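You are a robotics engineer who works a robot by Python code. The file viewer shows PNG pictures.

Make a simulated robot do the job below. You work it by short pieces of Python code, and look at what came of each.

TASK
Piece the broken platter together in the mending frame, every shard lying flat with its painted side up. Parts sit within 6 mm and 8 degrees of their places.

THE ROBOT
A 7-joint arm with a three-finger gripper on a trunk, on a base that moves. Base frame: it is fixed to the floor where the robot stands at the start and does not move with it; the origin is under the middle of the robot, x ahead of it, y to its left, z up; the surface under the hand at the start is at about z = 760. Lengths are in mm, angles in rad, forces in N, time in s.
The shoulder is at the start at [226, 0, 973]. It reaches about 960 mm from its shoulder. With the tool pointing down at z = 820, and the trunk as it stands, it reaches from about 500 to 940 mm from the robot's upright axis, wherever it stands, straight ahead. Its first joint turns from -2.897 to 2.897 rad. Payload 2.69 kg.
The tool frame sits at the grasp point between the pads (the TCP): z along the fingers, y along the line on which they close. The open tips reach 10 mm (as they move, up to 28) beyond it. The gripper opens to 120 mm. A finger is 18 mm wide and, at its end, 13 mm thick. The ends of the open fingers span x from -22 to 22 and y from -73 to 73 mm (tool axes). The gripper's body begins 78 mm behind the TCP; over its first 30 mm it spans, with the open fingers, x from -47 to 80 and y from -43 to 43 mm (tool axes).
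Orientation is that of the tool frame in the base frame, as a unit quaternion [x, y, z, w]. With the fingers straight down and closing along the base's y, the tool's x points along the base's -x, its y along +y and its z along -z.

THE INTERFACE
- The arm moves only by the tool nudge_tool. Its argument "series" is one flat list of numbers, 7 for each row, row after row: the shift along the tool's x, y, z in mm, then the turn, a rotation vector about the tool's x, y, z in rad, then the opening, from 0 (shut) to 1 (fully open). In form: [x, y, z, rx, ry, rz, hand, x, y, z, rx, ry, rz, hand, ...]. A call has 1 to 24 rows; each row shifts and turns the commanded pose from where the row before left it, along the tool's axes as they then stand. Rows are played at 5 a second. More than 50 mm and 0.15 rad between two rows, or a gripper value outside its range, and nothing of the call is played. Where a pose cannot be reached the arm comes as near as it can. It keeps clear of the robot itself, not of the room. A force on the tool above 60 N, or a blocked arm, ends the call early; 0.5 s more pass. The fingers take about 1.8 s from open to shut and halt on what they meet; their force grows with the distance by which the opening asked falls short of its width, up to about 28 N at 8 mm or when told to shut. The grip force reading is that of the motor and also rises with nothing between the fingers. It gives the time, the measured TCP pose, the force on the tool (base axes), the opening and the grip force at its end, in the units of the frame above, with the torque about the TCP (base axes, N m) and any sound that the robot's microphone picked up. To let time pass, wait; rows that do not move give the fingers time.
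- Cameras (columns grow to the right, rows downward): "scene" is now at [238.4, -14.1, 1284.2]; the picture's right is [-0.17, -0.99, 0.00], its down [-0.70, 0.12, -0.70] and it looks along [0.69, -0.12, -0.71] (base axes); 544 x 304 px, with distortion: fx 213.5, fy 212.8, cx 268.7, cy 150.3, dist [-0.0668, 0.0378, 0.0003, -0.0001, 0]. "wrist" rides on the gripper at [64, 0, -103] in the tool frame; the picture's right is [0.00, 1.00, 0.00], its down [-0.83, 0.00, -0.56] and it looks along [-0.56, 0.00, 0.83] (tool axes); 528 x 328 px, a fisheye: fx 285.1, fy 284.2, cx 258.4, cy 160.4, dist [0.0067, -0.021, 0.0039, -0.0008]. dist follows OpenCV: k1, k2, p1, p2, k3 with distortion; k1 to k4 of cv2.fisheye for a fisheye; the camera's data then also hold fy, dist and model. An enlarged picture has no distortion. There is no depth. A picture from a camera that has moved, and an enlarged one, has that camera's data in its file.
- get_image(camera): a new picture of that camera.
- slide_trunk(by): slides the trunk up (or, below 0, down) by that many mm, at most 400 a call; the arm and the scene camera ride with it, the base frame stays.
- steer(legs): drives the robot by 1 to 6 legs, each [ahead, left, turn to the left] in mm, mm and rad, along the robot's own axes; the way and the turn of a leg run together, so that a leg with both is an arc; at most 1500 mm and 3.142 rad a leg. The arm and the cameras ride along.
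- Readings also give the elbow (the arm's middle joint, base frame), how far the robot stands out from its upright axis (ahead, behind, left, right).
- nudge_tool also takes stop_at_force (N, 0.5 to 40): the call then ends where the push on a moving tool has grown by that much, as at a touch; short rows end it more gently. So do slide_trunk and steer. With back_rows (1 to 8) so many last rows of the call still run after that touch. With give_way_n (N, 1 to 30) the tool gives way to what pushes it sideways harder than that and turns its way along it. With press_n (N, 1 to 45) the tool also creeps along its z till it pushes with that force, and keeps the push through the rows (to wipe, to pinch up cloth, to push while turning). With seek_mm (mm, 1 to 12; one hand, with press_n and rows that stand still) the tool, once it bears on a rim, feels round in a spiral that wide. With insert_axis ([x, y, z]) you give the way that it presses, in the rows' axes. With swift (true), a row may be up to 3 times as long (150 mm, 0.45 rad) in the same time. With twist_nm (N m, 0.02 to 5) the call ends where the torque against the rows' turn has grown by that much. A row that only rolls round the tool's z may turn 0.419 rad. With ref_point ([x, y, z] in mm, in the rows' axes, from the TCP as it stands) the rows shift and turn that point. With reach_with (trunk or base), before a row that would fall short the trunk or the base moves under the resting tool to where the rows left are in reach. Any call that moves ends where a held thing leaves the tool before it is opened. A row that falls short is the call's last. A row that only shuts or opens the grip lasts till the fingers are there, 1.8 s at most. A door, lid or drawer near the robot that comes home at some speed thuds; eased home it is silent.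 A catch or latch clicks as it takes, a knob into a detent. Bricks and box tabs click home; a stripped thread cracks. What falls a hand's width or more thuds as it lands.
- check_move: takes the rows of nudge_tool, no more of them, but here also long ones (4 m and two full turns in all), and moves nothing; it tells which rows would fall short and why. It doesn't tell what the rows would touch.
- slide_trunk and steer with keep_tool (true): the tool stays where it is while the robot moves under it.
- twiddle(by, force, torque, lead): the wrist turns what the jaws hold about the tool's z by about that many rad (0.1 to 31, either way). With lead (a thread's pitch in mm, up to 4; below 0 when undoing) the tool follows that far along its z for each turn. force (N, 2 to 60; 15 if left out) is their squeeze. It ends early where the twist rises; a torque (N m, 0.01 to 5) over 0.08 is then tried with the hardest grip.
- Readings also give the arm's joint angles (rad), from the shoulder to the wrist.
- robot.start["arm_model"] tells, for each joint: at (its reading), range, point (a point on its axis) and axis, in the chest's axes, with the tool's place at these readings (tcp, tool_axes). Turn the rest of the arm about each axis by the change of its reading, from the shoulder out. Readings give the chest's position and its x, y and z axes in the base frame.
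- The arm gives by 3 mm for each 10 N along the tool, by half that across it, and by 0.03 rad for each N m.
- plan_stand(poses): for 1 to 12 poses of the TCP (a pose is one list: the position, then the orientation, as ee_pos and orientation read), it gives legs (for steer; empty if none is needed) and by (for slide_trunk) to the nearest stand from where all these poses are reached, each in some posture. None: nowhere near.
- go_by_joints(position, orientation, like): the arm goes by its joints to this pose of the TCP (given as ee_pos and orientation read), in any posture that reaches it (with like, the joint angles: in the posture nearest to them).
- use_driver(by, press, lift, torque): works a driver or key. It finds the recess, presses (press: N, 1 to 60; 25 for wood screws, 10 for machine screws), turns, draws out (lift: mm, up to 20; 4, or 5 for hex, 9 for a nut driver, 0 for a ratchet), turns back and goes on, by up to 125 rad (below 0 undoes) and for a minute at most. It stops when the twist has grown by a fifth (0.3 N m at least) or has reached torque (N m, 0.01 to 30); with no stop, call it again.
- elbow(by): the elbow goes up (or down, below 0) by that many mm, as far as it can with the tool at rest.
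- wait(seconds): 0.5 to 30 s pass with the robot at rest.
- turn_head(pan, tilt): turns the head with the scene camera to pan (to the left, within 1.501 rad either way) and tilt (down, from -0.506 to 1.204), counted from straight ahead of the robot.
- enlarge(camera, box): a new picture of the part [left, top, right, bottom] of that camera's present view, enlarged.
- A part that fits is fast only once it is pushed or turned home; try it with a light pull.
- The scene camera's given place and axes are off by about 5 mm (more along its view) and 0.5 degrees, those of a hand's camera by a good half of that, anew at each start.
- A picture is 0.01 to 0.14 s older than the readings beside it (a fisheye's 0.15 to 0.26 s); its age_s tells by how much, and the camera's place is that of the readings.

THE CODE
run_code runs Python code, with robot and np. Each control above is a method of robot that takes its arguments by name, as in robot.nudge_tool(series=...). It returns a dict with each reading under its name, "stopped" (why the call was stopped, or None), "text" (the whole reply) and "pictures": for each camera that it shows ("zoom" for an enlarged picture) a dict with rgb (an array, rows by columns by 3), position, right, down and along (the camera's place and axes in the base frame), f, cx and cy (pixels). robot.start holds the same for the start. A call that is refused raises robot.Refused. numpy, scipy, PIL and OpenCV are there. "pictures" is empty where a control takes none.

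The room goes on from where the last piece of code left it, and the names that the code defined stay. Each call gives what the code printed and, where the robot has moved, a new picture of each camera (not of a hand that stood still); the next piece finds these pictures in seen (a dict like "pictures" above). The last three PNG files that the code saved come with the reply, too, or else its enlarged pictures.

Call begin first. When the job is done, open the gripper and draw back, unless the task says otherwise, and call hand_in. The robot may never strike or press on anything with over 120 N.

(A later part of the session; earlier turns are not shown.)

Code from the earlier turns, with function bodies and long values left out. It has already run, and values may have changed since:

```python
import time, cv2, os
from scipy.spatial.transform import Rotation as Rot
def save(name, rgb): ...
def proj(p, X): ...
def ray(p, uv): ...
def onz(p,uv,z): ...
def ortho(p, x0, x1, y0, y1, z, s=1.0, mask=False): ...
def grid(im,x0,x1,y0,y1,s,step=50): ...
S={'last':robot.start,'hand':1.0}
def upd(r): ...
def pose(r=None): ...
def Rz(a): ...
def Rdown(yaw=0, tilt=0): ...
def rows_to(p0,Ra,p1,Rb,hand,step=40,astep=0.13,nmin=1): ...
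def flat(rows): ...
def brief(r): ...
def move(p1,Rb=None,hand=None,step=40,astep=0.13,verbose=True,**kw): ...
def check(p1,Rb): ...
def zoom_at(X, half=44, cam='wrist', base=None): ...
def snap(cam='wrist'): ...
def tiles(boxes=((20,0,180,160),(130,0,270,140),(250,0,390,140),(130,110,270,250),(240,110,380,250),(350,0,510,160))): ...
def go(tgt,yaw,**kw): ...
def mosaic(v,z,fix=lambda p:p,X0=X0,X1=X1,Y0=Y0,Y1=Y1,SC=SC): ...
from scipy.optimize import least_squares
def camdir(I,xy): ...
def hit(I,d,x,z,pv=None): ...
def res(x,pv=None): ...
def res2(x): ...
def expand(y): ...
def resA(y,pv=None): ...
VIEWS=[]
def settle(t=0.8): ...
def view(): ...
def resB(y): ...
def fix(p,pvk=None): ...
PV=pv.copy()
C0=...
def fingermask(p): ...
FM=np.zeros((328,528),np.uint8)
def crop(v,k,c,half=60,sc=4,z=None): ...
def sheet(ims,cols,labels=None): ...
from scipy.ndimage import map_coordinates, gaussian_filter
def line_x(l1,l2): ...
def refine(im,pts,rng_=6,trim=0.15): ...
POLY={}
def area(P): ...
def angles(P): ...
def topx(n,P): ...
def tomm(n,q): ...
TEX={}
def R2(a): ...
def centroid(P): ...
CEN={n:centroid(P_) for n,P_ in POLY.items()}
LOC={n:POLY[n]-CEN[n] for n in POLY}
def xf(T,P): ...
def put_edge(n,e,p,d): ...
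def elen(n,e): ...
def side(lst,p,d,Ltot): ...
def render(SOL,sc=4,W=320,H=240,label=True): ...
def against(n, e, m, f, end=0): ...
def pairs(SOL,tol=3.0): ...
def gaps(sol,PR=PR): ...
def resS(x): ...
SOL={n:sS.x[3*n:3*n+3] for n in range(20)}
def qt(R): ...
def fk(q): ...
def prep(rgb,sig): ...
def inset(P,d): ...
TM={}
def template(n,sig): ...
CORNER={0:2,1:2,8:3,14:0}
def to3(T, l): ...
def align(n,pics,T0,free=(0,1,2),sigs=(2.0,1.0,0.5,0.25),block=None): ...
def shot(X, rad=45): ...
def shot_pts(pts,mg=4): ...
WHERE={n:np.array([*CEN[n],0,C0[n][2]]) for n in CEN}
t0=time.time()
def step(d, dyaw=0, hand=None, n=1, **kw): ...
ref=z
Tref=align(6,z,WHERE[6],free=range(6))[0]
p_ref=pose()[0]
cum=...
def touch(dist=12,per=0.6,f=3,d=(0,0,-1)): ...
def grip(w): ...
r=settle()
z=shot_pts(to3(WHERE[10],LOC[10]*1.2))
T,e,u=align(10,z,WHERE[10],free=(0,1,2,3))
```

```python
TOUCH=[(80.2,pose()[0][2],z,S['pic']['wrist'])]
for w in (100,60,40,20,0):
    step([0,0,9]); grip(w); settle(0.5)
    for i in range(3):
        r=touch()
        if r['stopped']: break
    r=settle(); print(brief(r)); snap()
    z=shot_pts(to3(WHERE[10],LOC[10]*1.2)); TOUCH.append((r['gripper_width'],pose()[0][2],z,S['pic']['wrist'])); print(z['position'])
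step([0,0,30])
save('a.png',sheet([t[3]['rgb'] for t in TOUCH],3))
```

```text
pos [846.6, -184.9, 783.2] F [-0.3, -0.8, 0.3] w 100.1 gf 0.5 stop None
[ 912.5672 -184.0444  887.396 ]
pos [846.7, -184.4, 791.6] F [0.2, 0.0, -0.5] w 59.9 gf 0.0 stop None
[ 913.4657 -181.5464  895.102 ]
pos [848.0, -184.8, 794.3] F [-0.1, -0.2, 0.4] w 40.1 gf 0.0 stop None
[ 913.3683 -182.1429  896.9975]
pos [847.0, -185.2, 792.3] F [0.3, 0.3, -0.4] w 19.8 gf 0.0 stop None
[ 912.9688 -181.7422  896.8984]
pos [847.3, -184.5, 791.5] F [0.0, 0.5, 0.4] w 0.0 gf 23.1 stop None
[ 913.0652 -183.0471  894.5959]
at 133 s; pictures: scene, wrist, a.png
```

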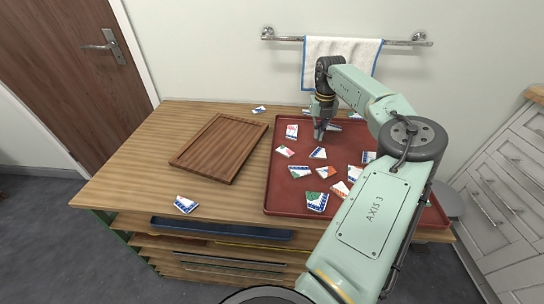

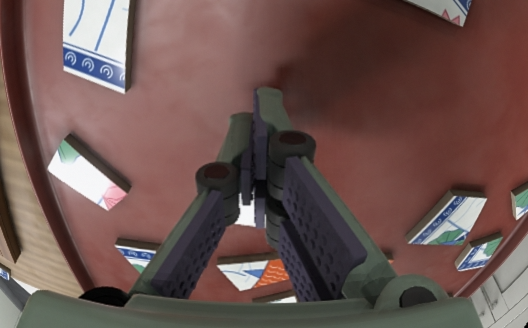

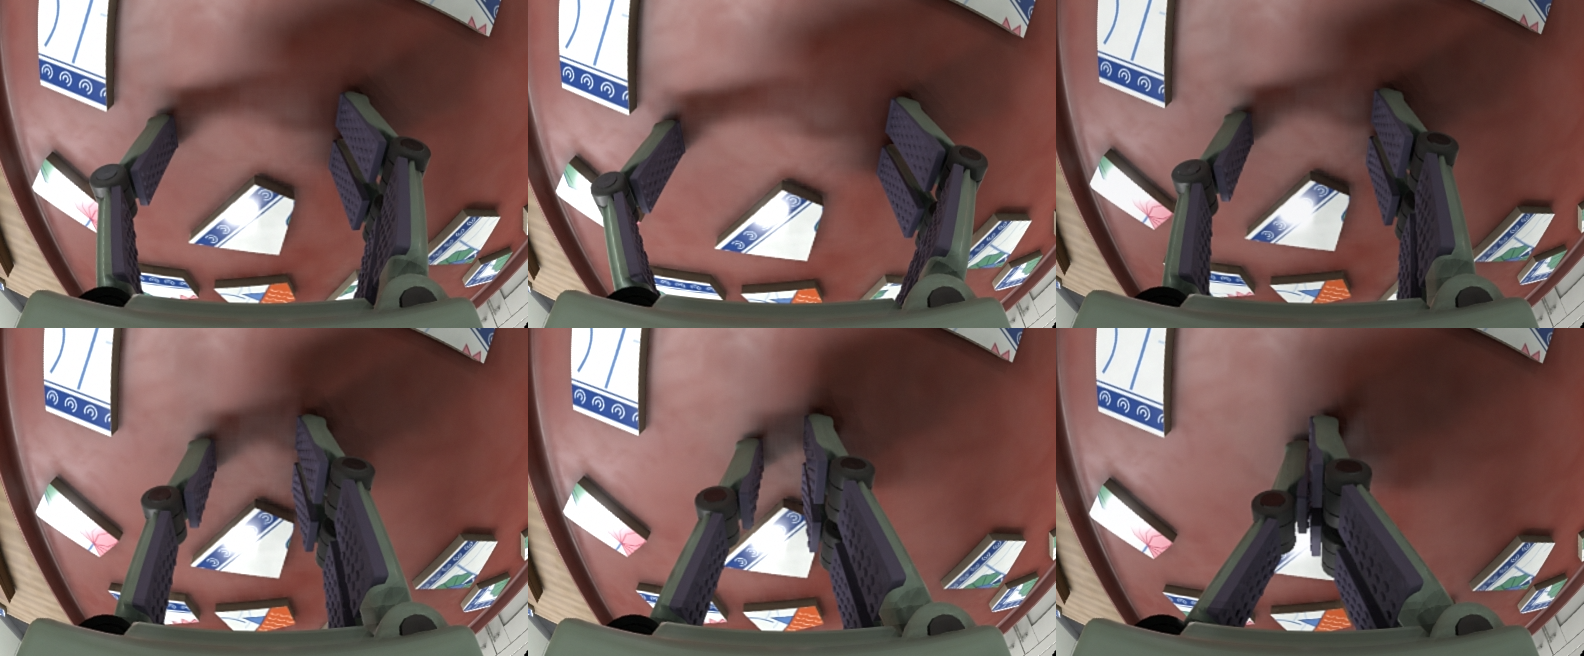

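```python
def depth(w): return 28-(65.6-np.sqrt(65.6**2-(w/2-15)**2))
def outline(n):
    P=LOC[n]
    if n not in CORNER: return P
    k=CORNER[n]; c=P[k]; a=P[k-1]-c; b=P[(k+1)%4]-c; a=a/np.linalg.norm(a); b=b/np.linalg.norm(b)
    return np.array([P[i] for i in range(k)]+[c+a*13,c+a*4.5+b*1.6,c+b*4.5+a*1.6,c+b*13]+[P[i] for i in range(k+1,4)])
def tsample(n,l,im):
    l=l+CEN[n]; mx=((C0[n][1]+60-l[...,1])*4).astype(np.float32); my=((C0[n][0]+60-l[...,0])*4).astype(np.float32)
    return cv2.remap(im,mx,my,cv2.INTER_LINEAR)
TP={}
def tprep(n):
    if n in TP: return TP[n]
    big=np.zeros((480*4,480*4),np.uint8); cv2.fillPoly(big,[np.round((topx(n,outline(n)+CEN[n])+.5)*4-.5).astype(np.int32)],255)
    m=cv2.resize(big,(480,480),interpolation=cv2.INTER_AREA).astype(np.float32)/255
    core=cv2.erode((m>0.99).astype(np.uint8),np.ones((5,5),np.uint8)).astype(np.float32)
    tx=TEX[n].astype(np.float32)
    fill=cv2.GaussianBlur(tx*core[...,None],(0,0),1.5)/np.maximum(cv2.GaussianBlur(core,(0,0),1.5),1e-6)[...,None]
    tx=np.where(core[...,None]>0,tx,fill)
    comp=cv2.GaussianBlur(m,(0,0),0.6)[...,None]; comp=(tx*comp+(1-comp)*np.array([75,60,50],np.float32)).astype(np.float32)
    f=cv2.GaussianBlur(comp,(0,0),1.0); gx=cv2.Sobel(f,-1,1,0)/8; gy=cv2.Sobel(f,-1,0,1)/8
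    a,b,c=[cv2.GaussianBlur(v.sum(2),(0,0),1.5) for v in(gx*gx,gx*gy,gy*gy)]
    tr=a+c; df=np.sqrt((a-c)**2+4*b*b); ang=0.5*np.arctan2(2*b,a-c)
    inner=cv2.erode((m>0.99).astype(np.uint8),np.ones((11,11),np.uint8))>0
    ok=inner&(tr>40)&(df>0.75*tr)
    pts=[];nr=[];kind=[]
    for y in range(0,480,5):
        for x in range(0,480,5):
            blk=np.where(ok[y:y+5,x:x+5],tr[y:y+5,x:x+5],0)
            if blk.max()>0:
                j,i=np.unravel_index(blk.argmax(),blk.shape); pts.append(tomm(n,np.array([[x+i,y+j]],float))[0]-CEN[n]); t=ang[y+j,x+i]; nr.append([-np.sin(t),-np.cos(t)]); kind.append(0)
    P=LOC[n]
    for e in range(4):
        a_,b_=P[e],P[(e+1)%4]; L=np.linalg.norm(b_-a_); u=(b_-a_)/L; nn=np.array([-u[1],u[0]])
        t0=14 if CORNER.get(n)==e else 2; t1=14 if CORNER.get(n)==(e+1)%4 else 2
        for t in np.arange(t0,L-t1,1.2):
            q=a_+u*t
            if tsample(n,(q-nn*np.array([[.6],[1.],[1.4]]))[None],comp).mean(2).min()>170: pts.append(q); nr.append(nn); kind.append(1)
    pts=np.array(pts);nr=np.array(nr);kind=np.array(kind)
    o=np.arange(-8,9)*0.125
    # outline profiles reach only 0.4 mm outward
    ctr=pts-nr*(kind[:,None]*0.6)
    prof=tsample(n,ctr[:,None]+o[None,:,None]*nr[:,None],cv2.GaussianBlur(comp,(0,0),0.5))
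    prof=prof-prof.mean(1,keepdims=True); nrm=np.sqrt((prof**2).sum((1,2)))
    TP[n]=dict(comp=comp,m=m,pts=ctr,nr=nr,kind=kind,prof=prof/nrm[:,None,None],amp=nrm)
    return TP[n]
def isample(pics,X,blur=0):
    out=np.zeros(X.shape[:-1]+(3,),np.float32); have=np.zeros(X.shape[:-1],bool)
    for p in pics:
        U=proj(p,X).astype(np.float32); h,w=p['rgb'].shape[:2]
        ok=(U[...,0]>1)&(U[...,0]<w-2)&(U[...,1]>1)&(U[...,1]<h-2)
        if 'blk' in p: ok&=cv2.remap(p['blk'],U[...,0],U[...,1],cv2.INTER_NEAREST)==0
        ok=ok.all(1,keepdims=True)&ok if blur<0 else ok
        ok&=~have
        if not ok.any(): continue
        ppm=p['f']/max((X.reshape(-1,3).mean(0)-p['position'])@p['along'],30)
        v=cv2.remap(prep(p['rgb'],abs(blur)*ppm),U[...,0],U[...,1],cv2.INTER_LINEAR); out[ok]=v[ok]; have|=ok
    return out,have
def gfield(im,c=12):
    f=cv2.GaussianBlur(im,(0,0),1.0); f=f[...,:2]
    gx=cv2.Sobel(f,-1,1,0)/8; gy=cv2.Sobel(f,-1,0,1)/8; mag=np.sqrt((gx*gx+gy*gy).sum(2,keepdims=True))
    return np.concatenate([gx,gy],2)/(mag+c)
def coarse(n,pics,T,rad=6,arng=0.08,s=1.6):
    tp=tprep(n); h=int((np.linalg.norm(LOC[n],axis=1).max()+3)*s); H=h+int(rad*s)
    g=np.arange(-H,H+1)/s; l=np.stack(np.meshgrid(g,g),-1)
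    T0=T.copy(); T0[2]=0
    v,have=isample(pics,to3(T0,l.reshape(-1,2)).reshape(l.shape[:2]+(3,)),0.2)
    G=gfield(v,8)*cv2.erode(have.astype(np.uint8),np.ones((7,7),np.uint8))[...,None]
    g=np.arange(-h,h+1)/s; l=np.stack(np.meshgrid(g,g),-1); best=(-1,)
    cb=cv2.GaussianBlur(tp['comp'],(0,0),0.8)
    for a in np.arange(-arng,arng+1e-6,0.02):
        t=gfield(tsample(n,l@R2(T[2]+a),cb),8)*(cv2.dilate(tsample(n,l@R2(T[2]+a),tp['m']),np.ones((5,5)))>0.5)[...,None]
        c=cv2.matchTemplate(G.astype(np.float32),t.astype(np.float32),cv2.TM_CCORR)/(t*t).sum()
        j,i=np.unravel_index(c.argmax(),c.shape)
        if c[j,i]>best[0]: best=(c[j,i],(i-(H-h))/s,(j-(H-h))/s,a)
    T=T.copy(); T[:3]+=best[1:]
    return T,best[0]
def match(n,pics,T,rng_):
    tp=tprep(n); K=int(round(rng_/0.125)); o=np.arange(-8-K,9+K)*0.125
    l=tp['pts'][:,None]+o[None,:,None]*tp['nr'][:,None]
    v,have=isample(pics,to3(T,l.reshape(-1,2)).reshape(l.shape[:2]+(3,)),-0.15)
    W=np.lib.stride_tricks.sliding_window_view(v,17,axis=1)   # N,shift,3,17
    W=W-W.mean(3,keepdims=True); nr=np.sqrt((W**2).sum((2,3)))
    c=np.einsum('nsck,nkc->ns',W,tp['prof'])/(nr+0.08*tp['amp'][:,None]+1e-6)
    k=c.argmax(1); N=np.arange(len(k)); kk=np.clip(k,1,2*K-1)
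    a,b,d=c[N,kk-1],c[N,kk],c[N,kk+1]; off=(kk-K+np.clip(0.5*(a-d)/np.minimum(a-2*b+d,-1e-6),-1,1))*0.125
    ok=have.all(1)&(k==kk)&(b>0.72)
    X=to3(T,tp['pts']+off[:,None]*tp['nr'])
    return ok,X,have.all(1)
def solveT(n,cam,T,ok,X,free,prior=None):
    tp=tprep(n); free=list(free); s_=np.array([1,1,.03,1,.03,.03])[free]; D=X[ok]-cam; pts=tp['pts'][ok]; nr=tp['nr'][ok]
    def rr(x):
        t=T.copy(); t[free]+=x*s_; R=Rot.from_rotvec([t[4],t[5],0]).as_matrix()@Rz(t[2])
        c=(cam-t[[0,1,3]])@R; d=D@R; q=c[:2]-d[:,:2]*(c[2]/d[:,2:])
        r=((q-pts)*nr).sum(1)
        return r
    s=least_squares(rr,np.zeros(len(free)),loss='cauchy',f_scale=0.12)
    t=T.copy(); t[free]+=s.x*s_
    return t,s.fun
def locate(n,pics,T0,free=(0,1,2),rad=6,arng=0.08,verbose=False):
    if isinstance(pics,dict): pics=[pics]
    T=np.zeros(6); T[:len(T0)]=T0; cs=0
    if rad: T,cs=coarse(n,pics,T,rad,arng)
    for it,rg in enumerate((1.4,0.9,0.5,0.5)):
        ok,X,vis=match(n,pics,T,rg)
        if ok.sum()<25: return T,dict(inl=0,n=int(ok.sum()),cs=round(float(cs),2),vis=round(vis.mean(),2),rms=9)
        T,r=solveT(n,pics[0]['position'],T,ok,X,free if it else [k for k in free if k<4])
    good=np.abs(r)<0.25
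    return T,dict(inl=round(float(good.sum()/len(ok)),2),n=int(good.sum()),cs=round(float(cs),2),vis=round(float(vis.mean()),2),rms=round(float(np.sqrt(np.mean(r[good]**2))),3))
for w,zt,z,f in TOUCH[:5]:
    t0=time.time(); T,q=locate(10,z,WHERE[10],free=(0,1,2,3)); 
    print(w,T,q,'tip below top: cam-top-depth=',round(z['position'][2]-T[3]-depth(w),2),round(time.time()-t0,2))
print(locate(6,ref,WHERE[6],free=range(6)))
```

```text
80.2 [ 784.7825 -184.655     0.0011  774.4977    0.        0.    ] {'inl': 0.76, 'n': 576, 'cs': 0.76, 'vis': 1.0, 'rms': 0.085} tip below top: cam-top-depth= 94.49 0.55
100.1 [ 785.0426 -185.2192    0.0001  775.5324    0.        0.    ] {'inl': 0.81, 'n': 614, 'cs': 0.78, 'vis': 1.0, 'rms': 0.082} tip below top: cam-top-depth= 94.01 0.49
59.9 [ 786.0546 -182.7362   -0.002   774.3996    0.        0.    ] {'inl': 0.73, 'n': 554, 'cs': 0.71, 'vis': 1.0, 'rms': 0.086} tip below top: cam-top-depth= 94.43 0.49
40.1 [ 784.8198 -183.9335    0.0006  775.0801    0.        0.    ] {'inl': 0.75, 'n': 564, 'cs': 0.72, 'vis': 1.0, 'rms': 0.084} tip below top: cam-top-depth= 94.11 0.45
19.8 [ 785.1595 -183.7286    0.001   775.3314    0.        0.    ] {'inl': 0.63, 'n': 472, 'cs': 0.65, 'vis': 1.0, 'rms': 0.089} tip below top: cam-top-depth= 93.77 0.44
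(array([ 697.1682, -191.1313,   -0.0008,  774.0862,   -0.0008,    0.0035]), {'inl': 1.0, 'n': 724, 'cs': 0.9, 'vis': 1.0, 'rms': 0.057})
at 133 s; pictures: none, as the robot has not moved
```

```python
z=TOUCH[1][2]; T,q=locate(10,z,WHERE[10],free=(0,1,2,3))
for e in (3,0):
    a,b=to3(T,LOC[10][[e,(e+1)%4]]); ts=np.linspace(.2,.8,30); dz=np.arange(-1,13,.25)
    X=a+ts[:,None,None]*(b-a)-dz[None,:,None]*np.array([0,0,1.])
    v,_=isample([z],X); v=v.mean(0); print(e,[(d,int(r-g)) for d,(r,g,b_) in zip(dz,v) if d>6.9 and d<11])
FC=np.array([843.5,168.5]); FA=np.radians(-21.3)
def fr2w(uv): return xf(np.r_[FC,FA],uv)
go([800,-100,900],-1.6,verbose=False); grip(120)
FV=[]
def fview(tgt,yaw):
    if not go(tgt,yaw,verbose=False): return
    settle(); p=snap(); zs=[]
    for c in fr2w(np.array([[-141,99],[141,99],[141,-99],[-141,-99.]])):
        U=proj(fix(p),np.array([[*c,779]]))[0]
        if 20<U[0]<508 and 12<U[1]<280 and FM[int(U[1]),int(U[0])]==0: zs.append(shot([*c,779],35))
        else: zs.append(None)
    FV.append(dict(full=fix(p),z=zs)); print(tgt,[z is not None for z in zs])
fview([700,220,920],FA); fview([690,130,880],FA); fview([740,300,880],FA); fview([860,130,920],FA);fview([890,60,880],FA); fview([880,190,880],FA)
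```

```text
3 [(np.float64(7.0), 13), (np.float64(7.25), 13), (np.float64(7.5), 12), (np.float64(7.75), 11), (np.float64(8.0), 11), (np.float64(8.25), 11), (np.float64(8.5), 12), (np.float64(8.75), 14), (np.float64(9.0), 17), (np.float64(9.25), 20), (np.float64(9.5), 23), (np.float64(9.75), 25), (np.float64(10.0), 25), (np.float64(10.25), 26), (np.float64(10.5), 26), (np.float64(10.75), 27)]
0 [(np.float64(7.0), 13), (np.float64(7.25), 13), (np.float64(7.5), 12), (np.float64(7.75), 11), (np.float64(8.0), 11), (np.float64(8.25), 9), (np.float64(8.5), 8), (np.float64(8.75), 7), (np.float64(9.0), 7), (np.float64(9.25), 7), (np.float64(9.5), 8), (np.float64(9.75), 9), (np.float64(10.0), 9), (np.float64(10.25), 10), (np.float64(10.5), 11), (np.float64(10.75), 12)]
[700, 220, 920] [True, True, True, True]
[690, 130, 880] [True, True, False, True]
[740, 300, 880] [True, False, False, True]
[860, 130, 920] [False, False, True, False]
[890, 60, 880] [False, False, True, False]
[880, 190, 880] [False, True, False, False]
at 151 s; pictures: scene, wrist, 449_zoom.png, 454_zoom.png, 459_zoom.png
```

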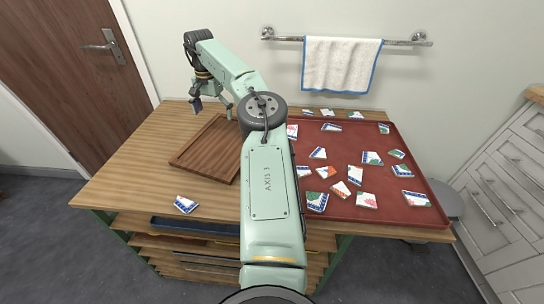

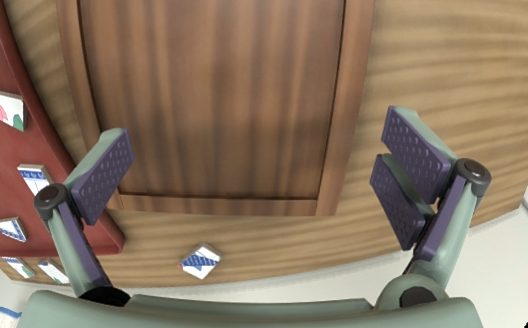

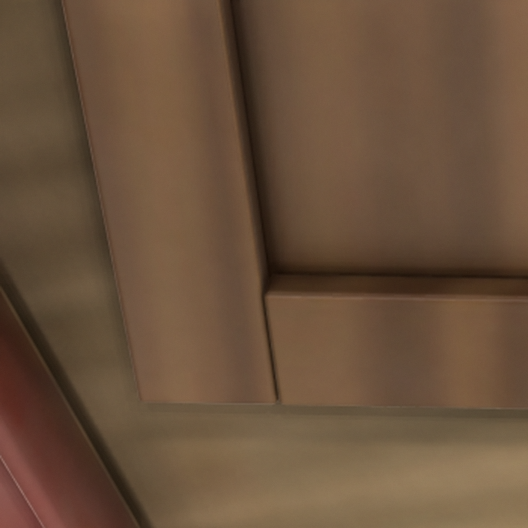

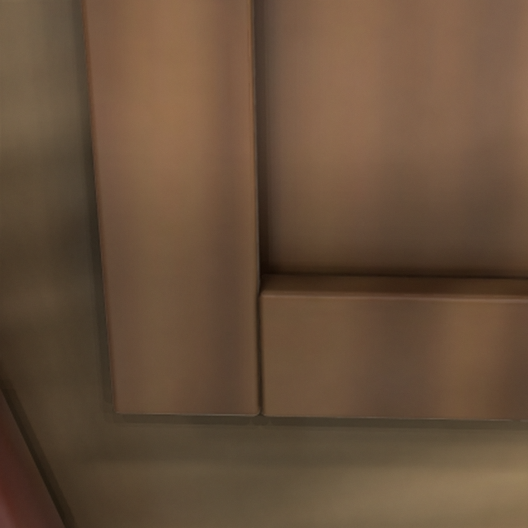

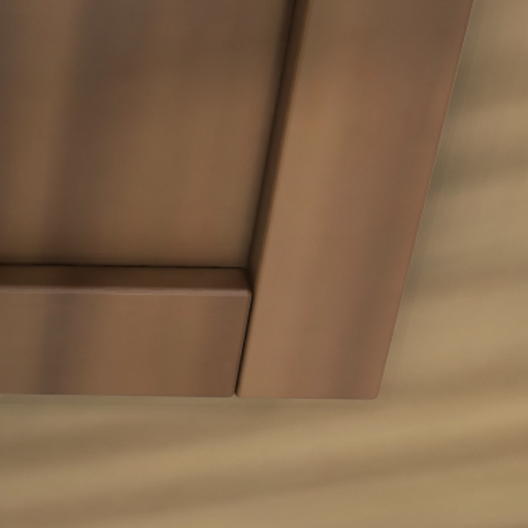

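```python
grip(12)
def probe(xy,yaw,z0):
    go([*xy,z0+20],yaw,verbose=False); go([*xy,z0],yaw,verbose=False)
    for i in range(3):
        r=touch()
        if r['stopped']: break
    r=settle(0.5); f=fix(snap()); d=depth(r['gripper_width'])
    print(xy.round(1),'surface z',round(r['ee_pos'][2]-d,1),'by cam',round(f['position'][2]-d-103.15,1),r['force'])
    step([0,0,25])
probe(fr2w([0,0]),FA,812); probe(fr2w([-90,50]),FA,812); probe(fr2w([0,-110]),FA,817); probe(fr2w([-80,110]),FA,817)
step([0,0,40]); grip(120)
def frame_ortho(p,c,z,half=30,s=6):
    g=(np.arange(2*half*s)-half*s)/s; uv=np.stack(np.meshgrid(g,-g),-1)+c
    X=np.concatenate([fr2w(uv),np.full(uv.shape[:2]+(1,),z)],-1)
    return isample(p,X)[0]
```

```text
[843.5 168.5] surface z 777.2 by cam 776.8 [1.0, 0.0, 1.0]
[777.8 247.8] surface z 777.4 by cam 777.3 [0.6, 0.6, 0.7]
[803.5  66. ] surface z 783.3 by cam 782.9 [0.4, -0.2, 0.2]
[808.9 300. ] surface z 782.3 by cam 783.5 [0.4, -0.3, -0.6]
at 182 s; pictures: scene, wrist
```

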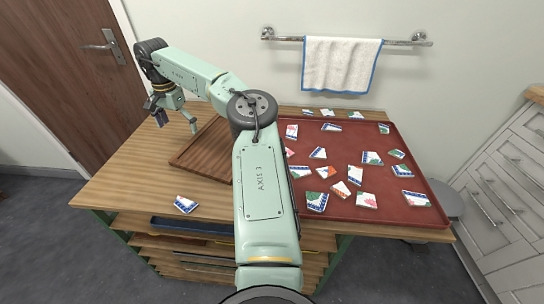

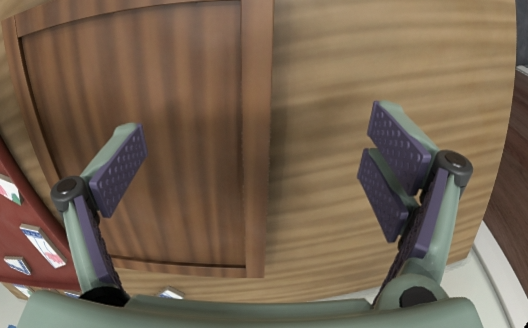

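```python
ZF,ZR,TH=777.1,783.0,9.0
CN=np.array([[-138,96],[138,96],[138,-96],[-138,-96.]])
ims=[];lab=[]
for k,v in enumerate(FV):
    for j,z in enumerate(v['z']):
        if z is None: continue
        im=frame_ortho([z],CN[j],ZR,30,6); im=np.clip(im*1.6,0,255).astype(np.uint8)
        for t in range(0,360,30): cv2.line(im,(t,0),(t,6 if t!=180 else 14),(255,255,0),1); cv2.line(im,(0,t),(6 if t!=180 else 14,t),(255,255,0),1)
        cv2.drawMarker(im,(180,180),(0,255,255),0,8,1)
        ims.append(im); lab.append('v%d c%d'%(k,j))
save('a.png',sheet(ims,4,lab))
```

```text
at 182 s; pictures: a.png
```

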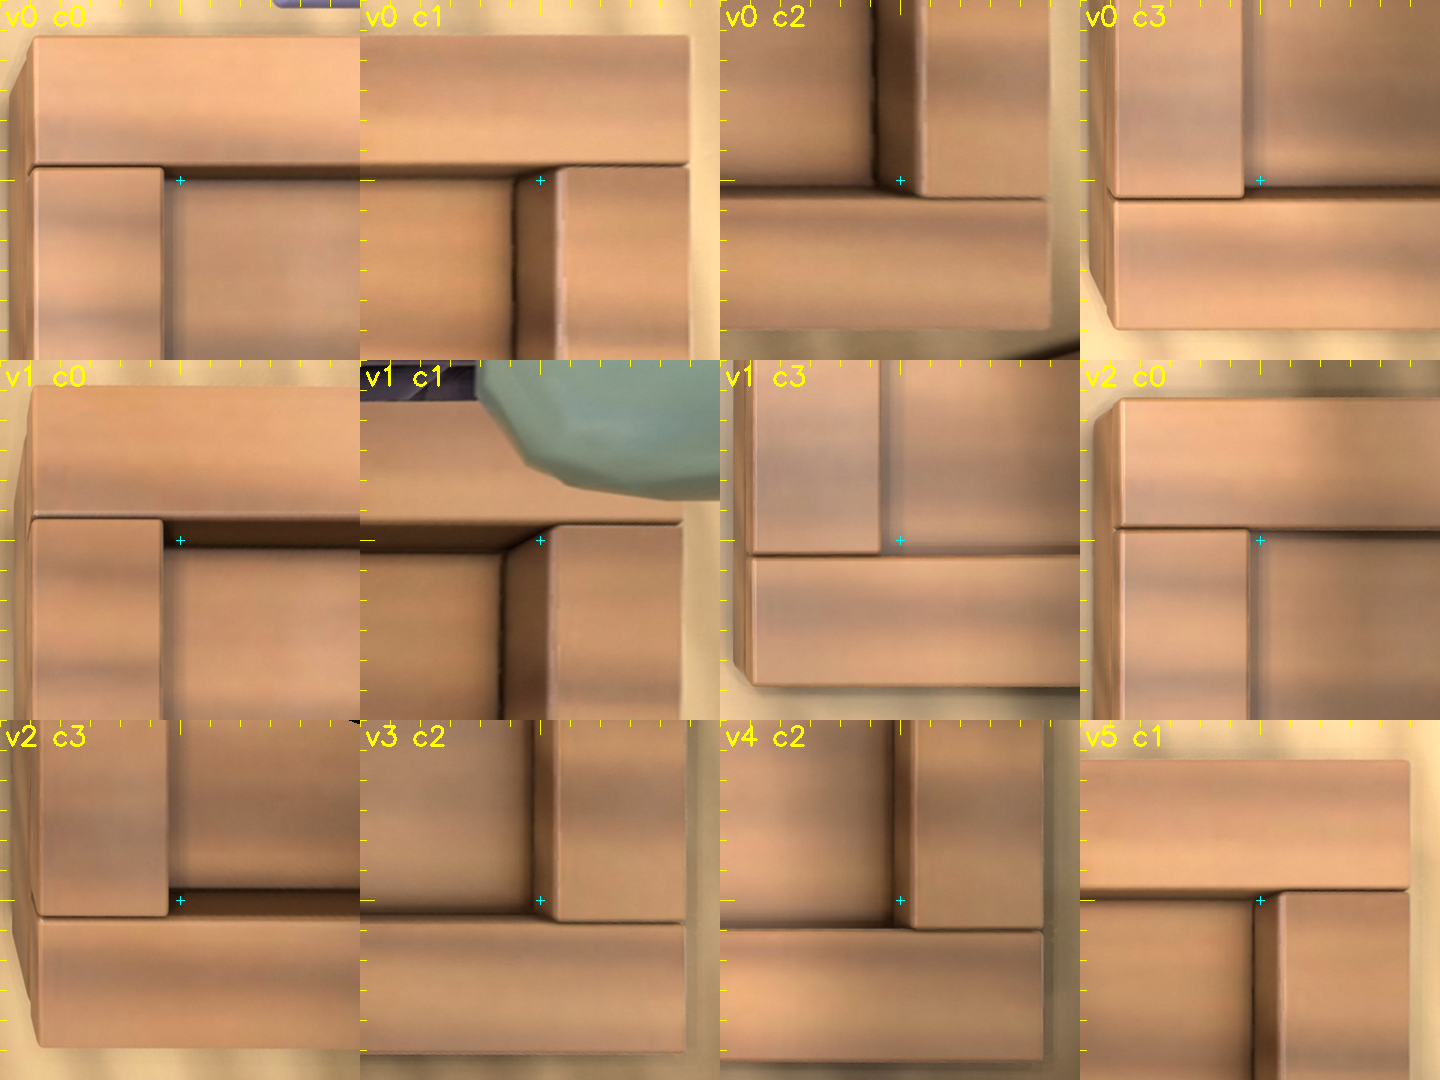

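```python
FW,FH=281.5,197.3
FC=fr2w(np.array([0.1,-0.3]))
ims=[]
for k in (1,7,2):
    im,_=mosaic(VIEWS[k],780,lambda p:fix(p,PV[k]),490,700,-530,30,2.5)
    ims.append(grid(im,490,700,-530,30,2.5,20))
save('a.png',np.vstack(ims))
ims=[]
for k in (5,4):
    im,_=mosaic(VIEWS[k],780,lambda p:fix(p,PV[k]),880,1130,-540,20,2.5)
    ims.append(grid(im,880,1130,-540,20,2.5,20))
save('b.png',np.vstack(ims))
```

```text
at 182 s; pictures: a.png, b.png
```

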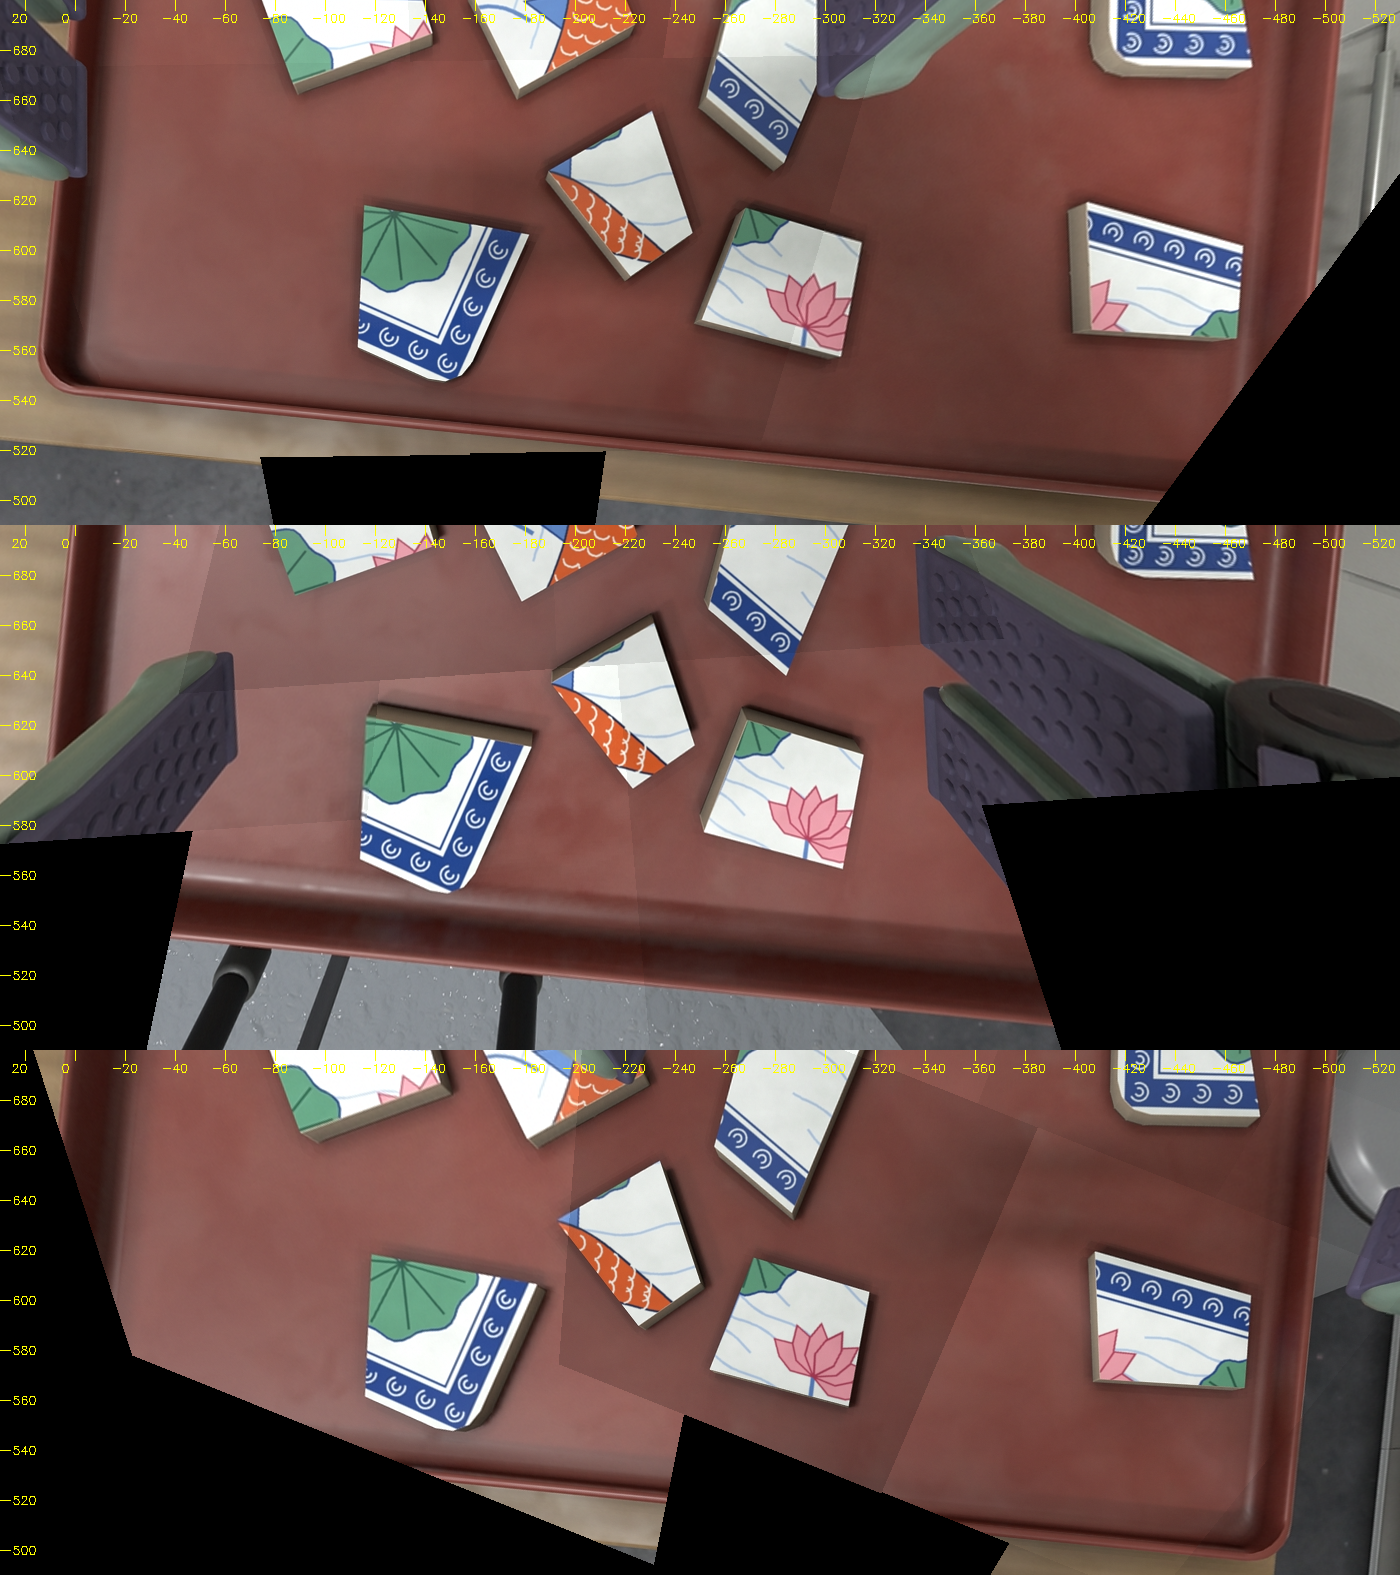

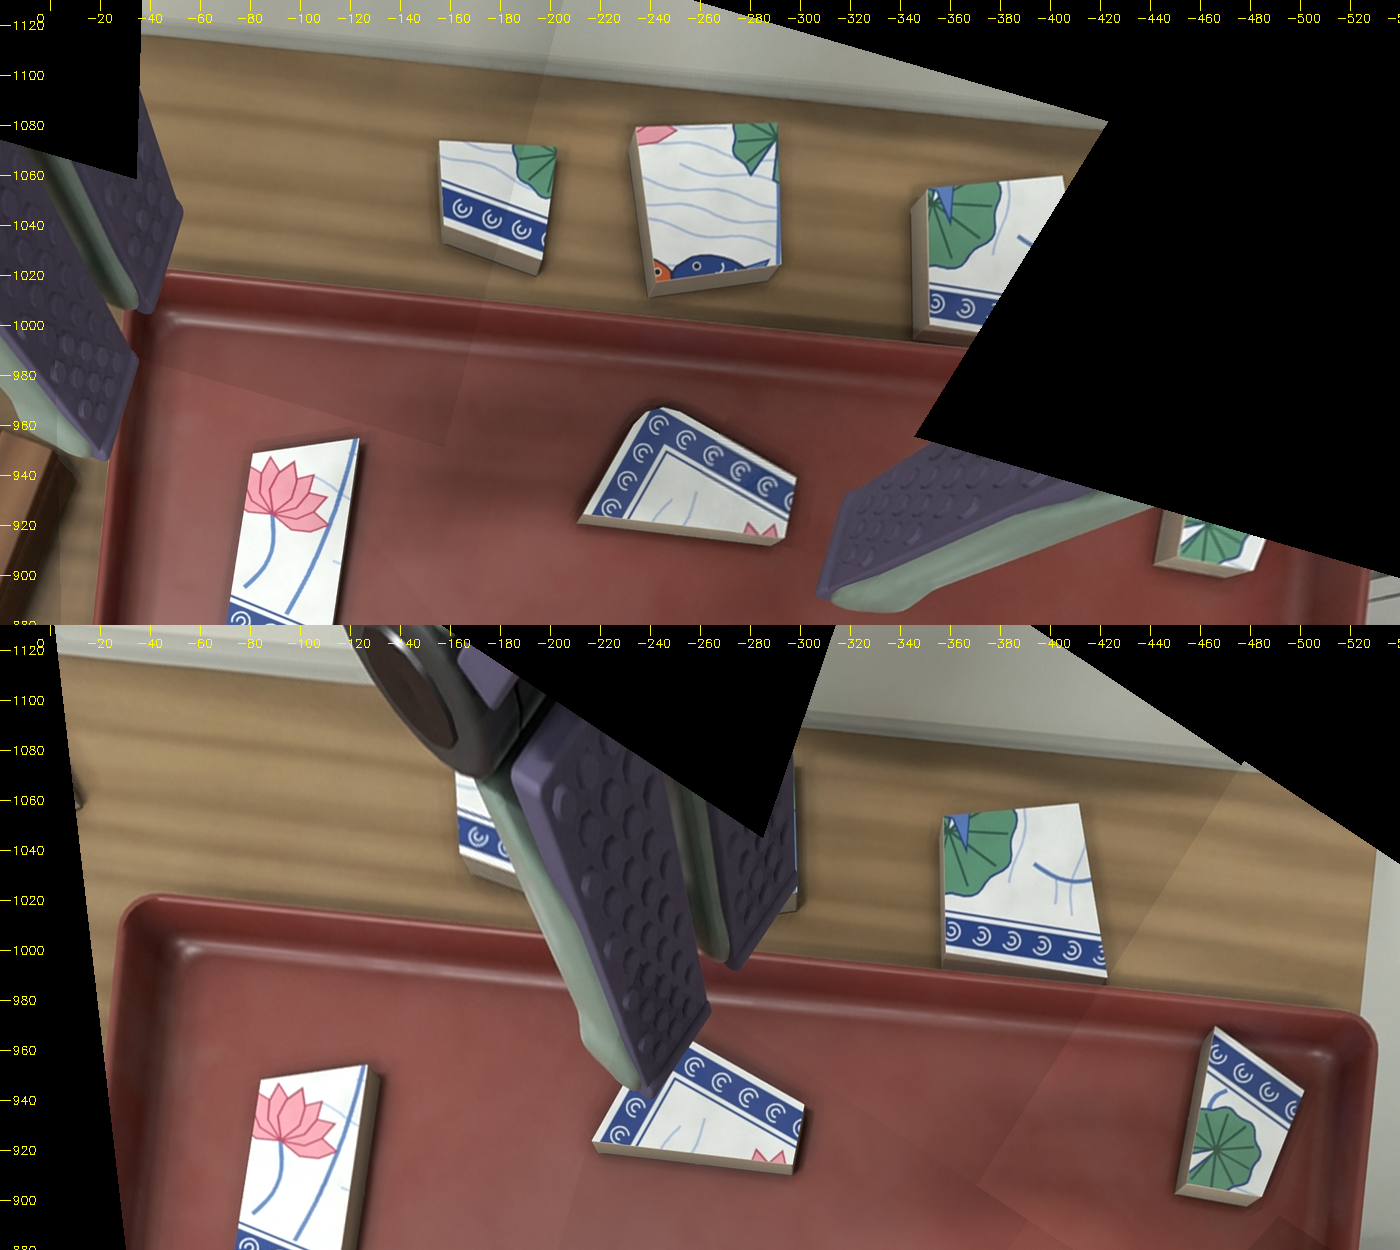

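```python
TRAY=np.array([line_x((np.array(a,float),np.array(b,float)-a),(np.array(c,float),np.array(d,float)-c)) for a,b,c,d in [
 ((531,-110),(503,-400),(560,14),(900,-20)),((560,14),(900,-20),(1020,-60),(980,-480)),((1020,-60),(980,-480),(520,-486),(940,-528)),((520,-486),(940,-528),(531,-110),(503,-400))]])
print(TRAY)
def sep(A,B):
    # separation of convex polygons (lower bound; <0 overlap)
    best=-1e9
    for P,Q in((A,B),(B,A)):
        c=P.mean(0)
        for i in range(len(P)):
            u=P[(i+1)%len(P)]-P[i]; nn=np.array([u[1],-u[0]])/np.linalg.norm(u); nn*=np.sign(nn@(P[i]-c))
            best=max(best,((Q-P[i])@nn).min())
    return best
def yspan(P,x0,x1):
    ys=[]
    for i in range(len(P)):
        a,b=P[i],P[(i+1)%len(P)]
        if x0<=a[0]<=x1: ys.append(a[1])
        for x in(x0,x1):
            if (a[0]-x)*(b[0]-x)<0: ys.append(a[1]+(b[1]-a[1])*(x-a[0])/(b[0]-a[0]))
    return min(ys),max(ys)
def grasp(n,e,dx=None):
    P=LOC[n]; a,b=P[e],P[(e+1)%4]; u=(b-a)/np.linalg.norm(b-a); ny=np.array([-u[1],u[0]])
    # hand frame h: hx = -tool x, hy = tool y (a proper top-view frame); yaw = angle of hx
    Q=np.c_[P@u,P@ny]; e0,e1=Q[e,0],Q[(e+1)%4,0]; o1,o0=Q[(e+2)%4],Q[(e+3)%4]
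    slope=(o1[1]-o0[1])/(o1[0]-o0[0]); best=None
    for x in (np.arange(-20,20.1,.5) if dx is None else [dx]):
        lo,hi=max(x-9,o0[0]),min(x+9,o1[0])
        if hi-lo<4: continue
        xc=lo if slope>0 else hi
        l0,l1=max(x-22,e0),min(x+22,e1)
        m=min(xc-l0,l1-xc); both=min(x-4-l0,l1-x-4); on=min(x-9-o0[0],o1[0]-x-9)
        sc=min(m,14)+min(both,10)+min(on,3)-0.35*abs(x)
        if best is None or sc>best[0]: best=(sc,x,m,both,on)
    sc,x,m,both,on=best
    ylo=yspan(Q,x-9,x+9)[0]; yhi=Q[e,1]; w=yhi-ylo
    return dict(n=n,e=e,c=u*x+ny*(ylo+yhi)/2,yaw=np.arctan2(u[1],u[0]),w=w,wedge=np.degrees(np.arctan(abs(slope))),m=m,both=both,on=on,x=x)
def feet(g,T,extra=14):
    c=xf(T,g['c']); H=np.r_[c,T[2]+g['yaw']]; h=(g['w']+extra)/2
    return [xf(H,np.array([[-22,h],[22,h],[22,h+14],[-22,h+14]])),xf(H,np.array([[-9,-h],[9,-h],[9,-h-14],[-9,-h-14]]))]
def clearance(g,gone=(),extra=14):
    n=g['n']; F=feet(g,WHERE[n],extra); c=[]
    for f in F:
        for m in WHERE:
            if m!=n and m not in gone: c.append((sep(f,xf(WHERE[m],LOC[m])),m))
        if WHERE[n][3]>772:
            c.append((min(cv2.pointPolygonTest(TRAY.astype(np.float32),tuple(map(float,p)),True) for p in f)-7,'tray'))
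        else: c.append((sep(f,TRAY),'tray'))
    return min(c,key=lambda a:a[0])
ORDER=[1,10,5,12,9,0,13,2,6,15,7,4,18,17,3,14,16,11,19,8]
def wrap(a,c=0): return (a-c+np.pi)%(2*np.pi)-np.pi+c
for i,n in enumerate(ORDER):
    for e in range(4):
        g=grasp(n,e); cl=clearance(g,ORDER[:i])
        if g['wedge']<24: print(n,e,'w %.0f wedge %.0f m %.0f both %.0f on %.0f x %.0f'%tuple(g[k] for k in('w','wedge','m','both','on','x')),'clear %.0f %s'%cl,'yaw pick %.2f place %.2f'%(wrap(g['yaw'],-2.6),wrap(g['yaw']+SOL[n][2]+FA,-2.1)))
```

```text
[[ 543.1352   15.6865]
 [1022.6415  -32.2642]
 [ 975.0943 -531.5094]
 [ 494.9385 -483.4939]]
1 0 w 66 wedge 14 m 13 both 18 on 10 x 0 clear -8 tray yaw pick -1.75 place -3.27
1 1 w 62 wedge 21 m 13 both 18 on 12 x 0 clear 14 tray yaw pick -3.56 place -5.08
1 2 w 66 wedge 14 m 13 both 14 on 18 x 0 clear -8 tray yaw pick -5.13 place -0.37
1 3 w 62 wedge 21 m 13 both 18 on 15 x 0 clear 21 2 yaw pick -0.05 place -1.57
10 0 w 58 wedge 16 m 4 both 8 on 20 x 0 clear 25 6 yaw pick -1.99 place -0.12
10 2 w 56 wedge 16 m 13 both 11 on 3 x -9 clear 16 6 yaw pick -4.85 place -2.99
5 0 w 49 wedge 21 m 13 both 18 on 9 x 0 clear 23 9 yaw pick -1.60 place -0.37
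5 1 w 62 wedge 3 m 9 both 10 on 8 x 7 clear -2 6 yaw pick -2.85 place -1.63
5 2 w 49 wedge 21 m 13 both 18 on 19 x 0 clear 24 9 yaw pick -4.37 place -3.14
5 3 w 62 wedge 3 m 13 both 16 on 3 x -3 clear -2 6 yaw pick 0.35 place -4.71
12 0 w 46 wedge 17 m 13 both 10 on 3 x 3 clear 2 tray yaw pick -1.12 place -0.12
12 1 w 38 wedge 12 m 13 both 12 on 12 x 4 clear -11 tray yaw pick -2.55 place -1.56
12 2 w 46 wedge 17 m 9 both 10 on 11 x -2 clear -12 tray yaw pick -3.96 place -2.97
12 3 w 39 wedge 12 m 13 both 18 on 4 x 0 clear 3 tray yaw pick -5.49 place -4.50
9 0 w 35 wedge 9 m 13 both 18 on 19 x 0 clear 13 tray yaw pick -2.38 place 0.00
9 1 w 60 wedge 3 m 10 both 7 on 6 x 0 clear 3 tray yaw pick -4.00 place -1.62
9 2 w 35 wedge 9 m 13 both 18 on 17 x 0 clear 7 tray yaw pick -5.36 place -2.98
9 3 w 60 wedge 3 m 9 both 14 on 3 x -0 clear -7 tray yaw pick -0.80 place -4.70
0 0 w 39 wedge 13 m 13 both 18 on 17 x 0 clear 191 tray yaw pick -1.97 place -1.71
0 2 w 39 wedge 13 m 13 both 18 on 22 x 0 clear 195 tray yaw pick -5.35 place -5.08
13 1 w 43 wedge 1 m 13 both 18 on 29 x 0 clear 24 tray yaw pick -3.29 place -1.70
13 3 w 43 wedge 1 m 13 both 18 on 40 x 0 clear 23 tray yaw pick -0.16 place -4.85
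2 0 w 54 wedge 5 m 13 both 18 on 6 x 0 clear 2 3 yaw pick -1.05 place -3.07
2 1 w 44 wedge 19 m 13 both 18 on 10 x 0 clear 2 3 yaw pick -2.82 place -4.84
2 2 w 53 wedge 5 m 10 both 8 on 12 x 0 clear -6 3 yaw pick -4.10 place 0.16
2 3 w 44 wedge 19 m 13 both 18 on 12 x 0 clear 4 7 yaw pick -5.62 place -1.36
6 0 w 42 wedge 16 m 13 both 18 on 12 x 0 clear 43 7 yaw pick -1.33 place -1.63
6 1 w 57 wedge 5 m 8 both 10 on 12 x 2 clear 14 7 yaw pick -2.77 place -3.07
6 2 w 42 wedge 16 m 13 both 18 on 16 x 0 clear 25 7 yaw pick -4.20 place -4.50
6 3 w 57 wedge 5 m 13 both 17 on 4 x 0 clear 24 7 yaw pick 0.46 place 0.16
15 1 w 39 wedge 13 m 13 both 18 on 21 x 2 clear -4 tray yaw pick -3.52 place -4.84
15 3 w 39 wedge 13 m 13 both 18 on 7 x 0 clear -3 tray yaw pick -0.16 place -1.48
7 1 w 45 wedge 8 m 13 both 18 on 23 x 0 clear 43 3 yaw pick -3.53 place -1.62
7 3 w 45 wedge 8 m 13 both 18 on 27 x 0 clear 47 3 yaw pick -0.26 place -4.63
4 0 w 47 wedge 12 m 13 both 18 on 13 x 0 clear 17 tray yaw pick -1.85 place -0.37
4 1 w 62 wedge 6 m 13 both 12 on 7 x 7 clear -8 tray yaw pick -3.21 place -1.74
4 2 w 47 wedge 12 m 13 both 18 on 23 x 0 clear 23 tray yaw pick -4.78 place -3.30
4 3 w 63 wedge 6 m 13 both 16 on 3 x 0 clear -9 tray yaw pick 0.03 place -4.78
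18 0 w 63 wedge 6 m 13 both 18 on 15 x 0 clear 6 tray yaw pick -1.54 place -0.17
18 1 w 57 wedge 6 m 13 both 18 on 21 x 0 clear 16 17 yaw pick -3.11 place -1.74
18 2 w 63 wedge 6 m 13 both 18 on 18 x 0 clear 4 tray yaw pick -4.57 place -3.20
18 3 w 57 wedge 6 m 13 both 18 on 18 x 0 clear 14 17 yaw pick 0.13 place -4.78
17 0 w 44 wedge 17 m 13 both 18 on 10 x 0 clear 9 tray yaw pick -1.62 place -3.22
17 1 w 48 wedge 12 m 13 both 18 on 7 x 0 clear 31 tray yaw pick -3.28 place -4.88
17 2 w 44 wedge 17 m 13 both 13 on 8 x 0 clear 9 tray yaw pick -5.06 place -0.37
17 3 w 48 wedge 12 m 13 both 9 on 7 x 1 clear 26 tray yaw pick 0.07 place -1.53
3 0 w 48 wedge 2 m 13 both 18 on 20 x 0 clear 21 tray yaw pick -1.86 place -0.08
3 1 w 56 wedge 13 m 13 both 18 on 12 x 0 clear 41 tray yaw pick -3.32 place -1.54
3 2 w 48 wedge 2 m 13 both 18 on 14 x 0 clear 20 tray yaw pick -4.96 place -3.18
3 3 w 56 wedge 13 m 13 both 18 on 10 x 0 clear 43 tray yaw pick -0.40 place -4.90
14 0 w 46 wedge 23 m 13 both 18 on 23 x 0 clear 5 tray yaw pick -2.09 place -1.94
14 1 w 78 wedge 19 m 8 both 5 on 13 x 0 clear 35 tray yaw pick -3.33 place -3.19
14 2 w 47 wedge 23 m 13 both 18 on 12 x 0 clear 4 tray yaw pick -4.84 place -4.69
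14 3 w 76 wedge 19 m 13 both 10 on 1 x 8 clear 4 tray yaw pick -0.52 place -0.37
16 0 w 63 wedge 4 m 9 both 14 on 3 x 0 clear 63 tray yaw pick -2.67 place -4.77
16 1 w 38 wedge 11 m 13 both 18 on 21 x 0 clear 47 tray yaw pick -4.23 place -0.05
16 2 w 63 wedge 4 m 11 both 6 on 7 x 0 clear 74 tray yaw pick 0.41 place -1.69
16 3 w 38 wedge 11 m 13 both 18 on 17 x 0 clear 50 tray yaw pick -0.91 place -3.01
11 0 w 59 wedge 4 m 13 both 18 on 27 x 0 clear 50 8 yaw pick -1.65 place -4.77
11 2 w 59 wedge 4 m 13 both 18 on 13 x 0 clear 39 8 yaw pick -4.86 place -1.69
19 0 w 68 wedge 15 m 13 both 18 on 23 x 0 clear -10 tray yaw pick -1.47 place -4.83
19 1 w 63 wedge 9 m 13 both 18 on 12 x 0 clear 23 tray yaw pick -2.98 place -0.05
19 2 w 68 wedge 15 m 13 both 18 on 8 x 0 clear -7 tray yaw pick -4.87 place -1.94
19 3 w 63 wedge 9 m 13 both 18 on 27 x 0 clear 18 tray yaw pick 0.01 place -3.34
8 0 w 53 wedge 15 m 13 both 18 on 14 x 0 clear 26 tray yaw pick -1.34 place -4.83
8 1 w 56 wedge 10 m 13 both 18 on 10 x 0 clear -1 tray yaw pick -2.99 place -0.20
8 2 w 53 wedge 15 m 13 both 18 on 12 x 0 clear 24 tray yaw pick -4.74 place -1.95
8 3 w 56 wedge 10 m 13 both 15 on 15 x 0 clear 1 tray yaw pick -0.02 place -3.51
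at 182 s; pictures: none, as the robot has not moved
```

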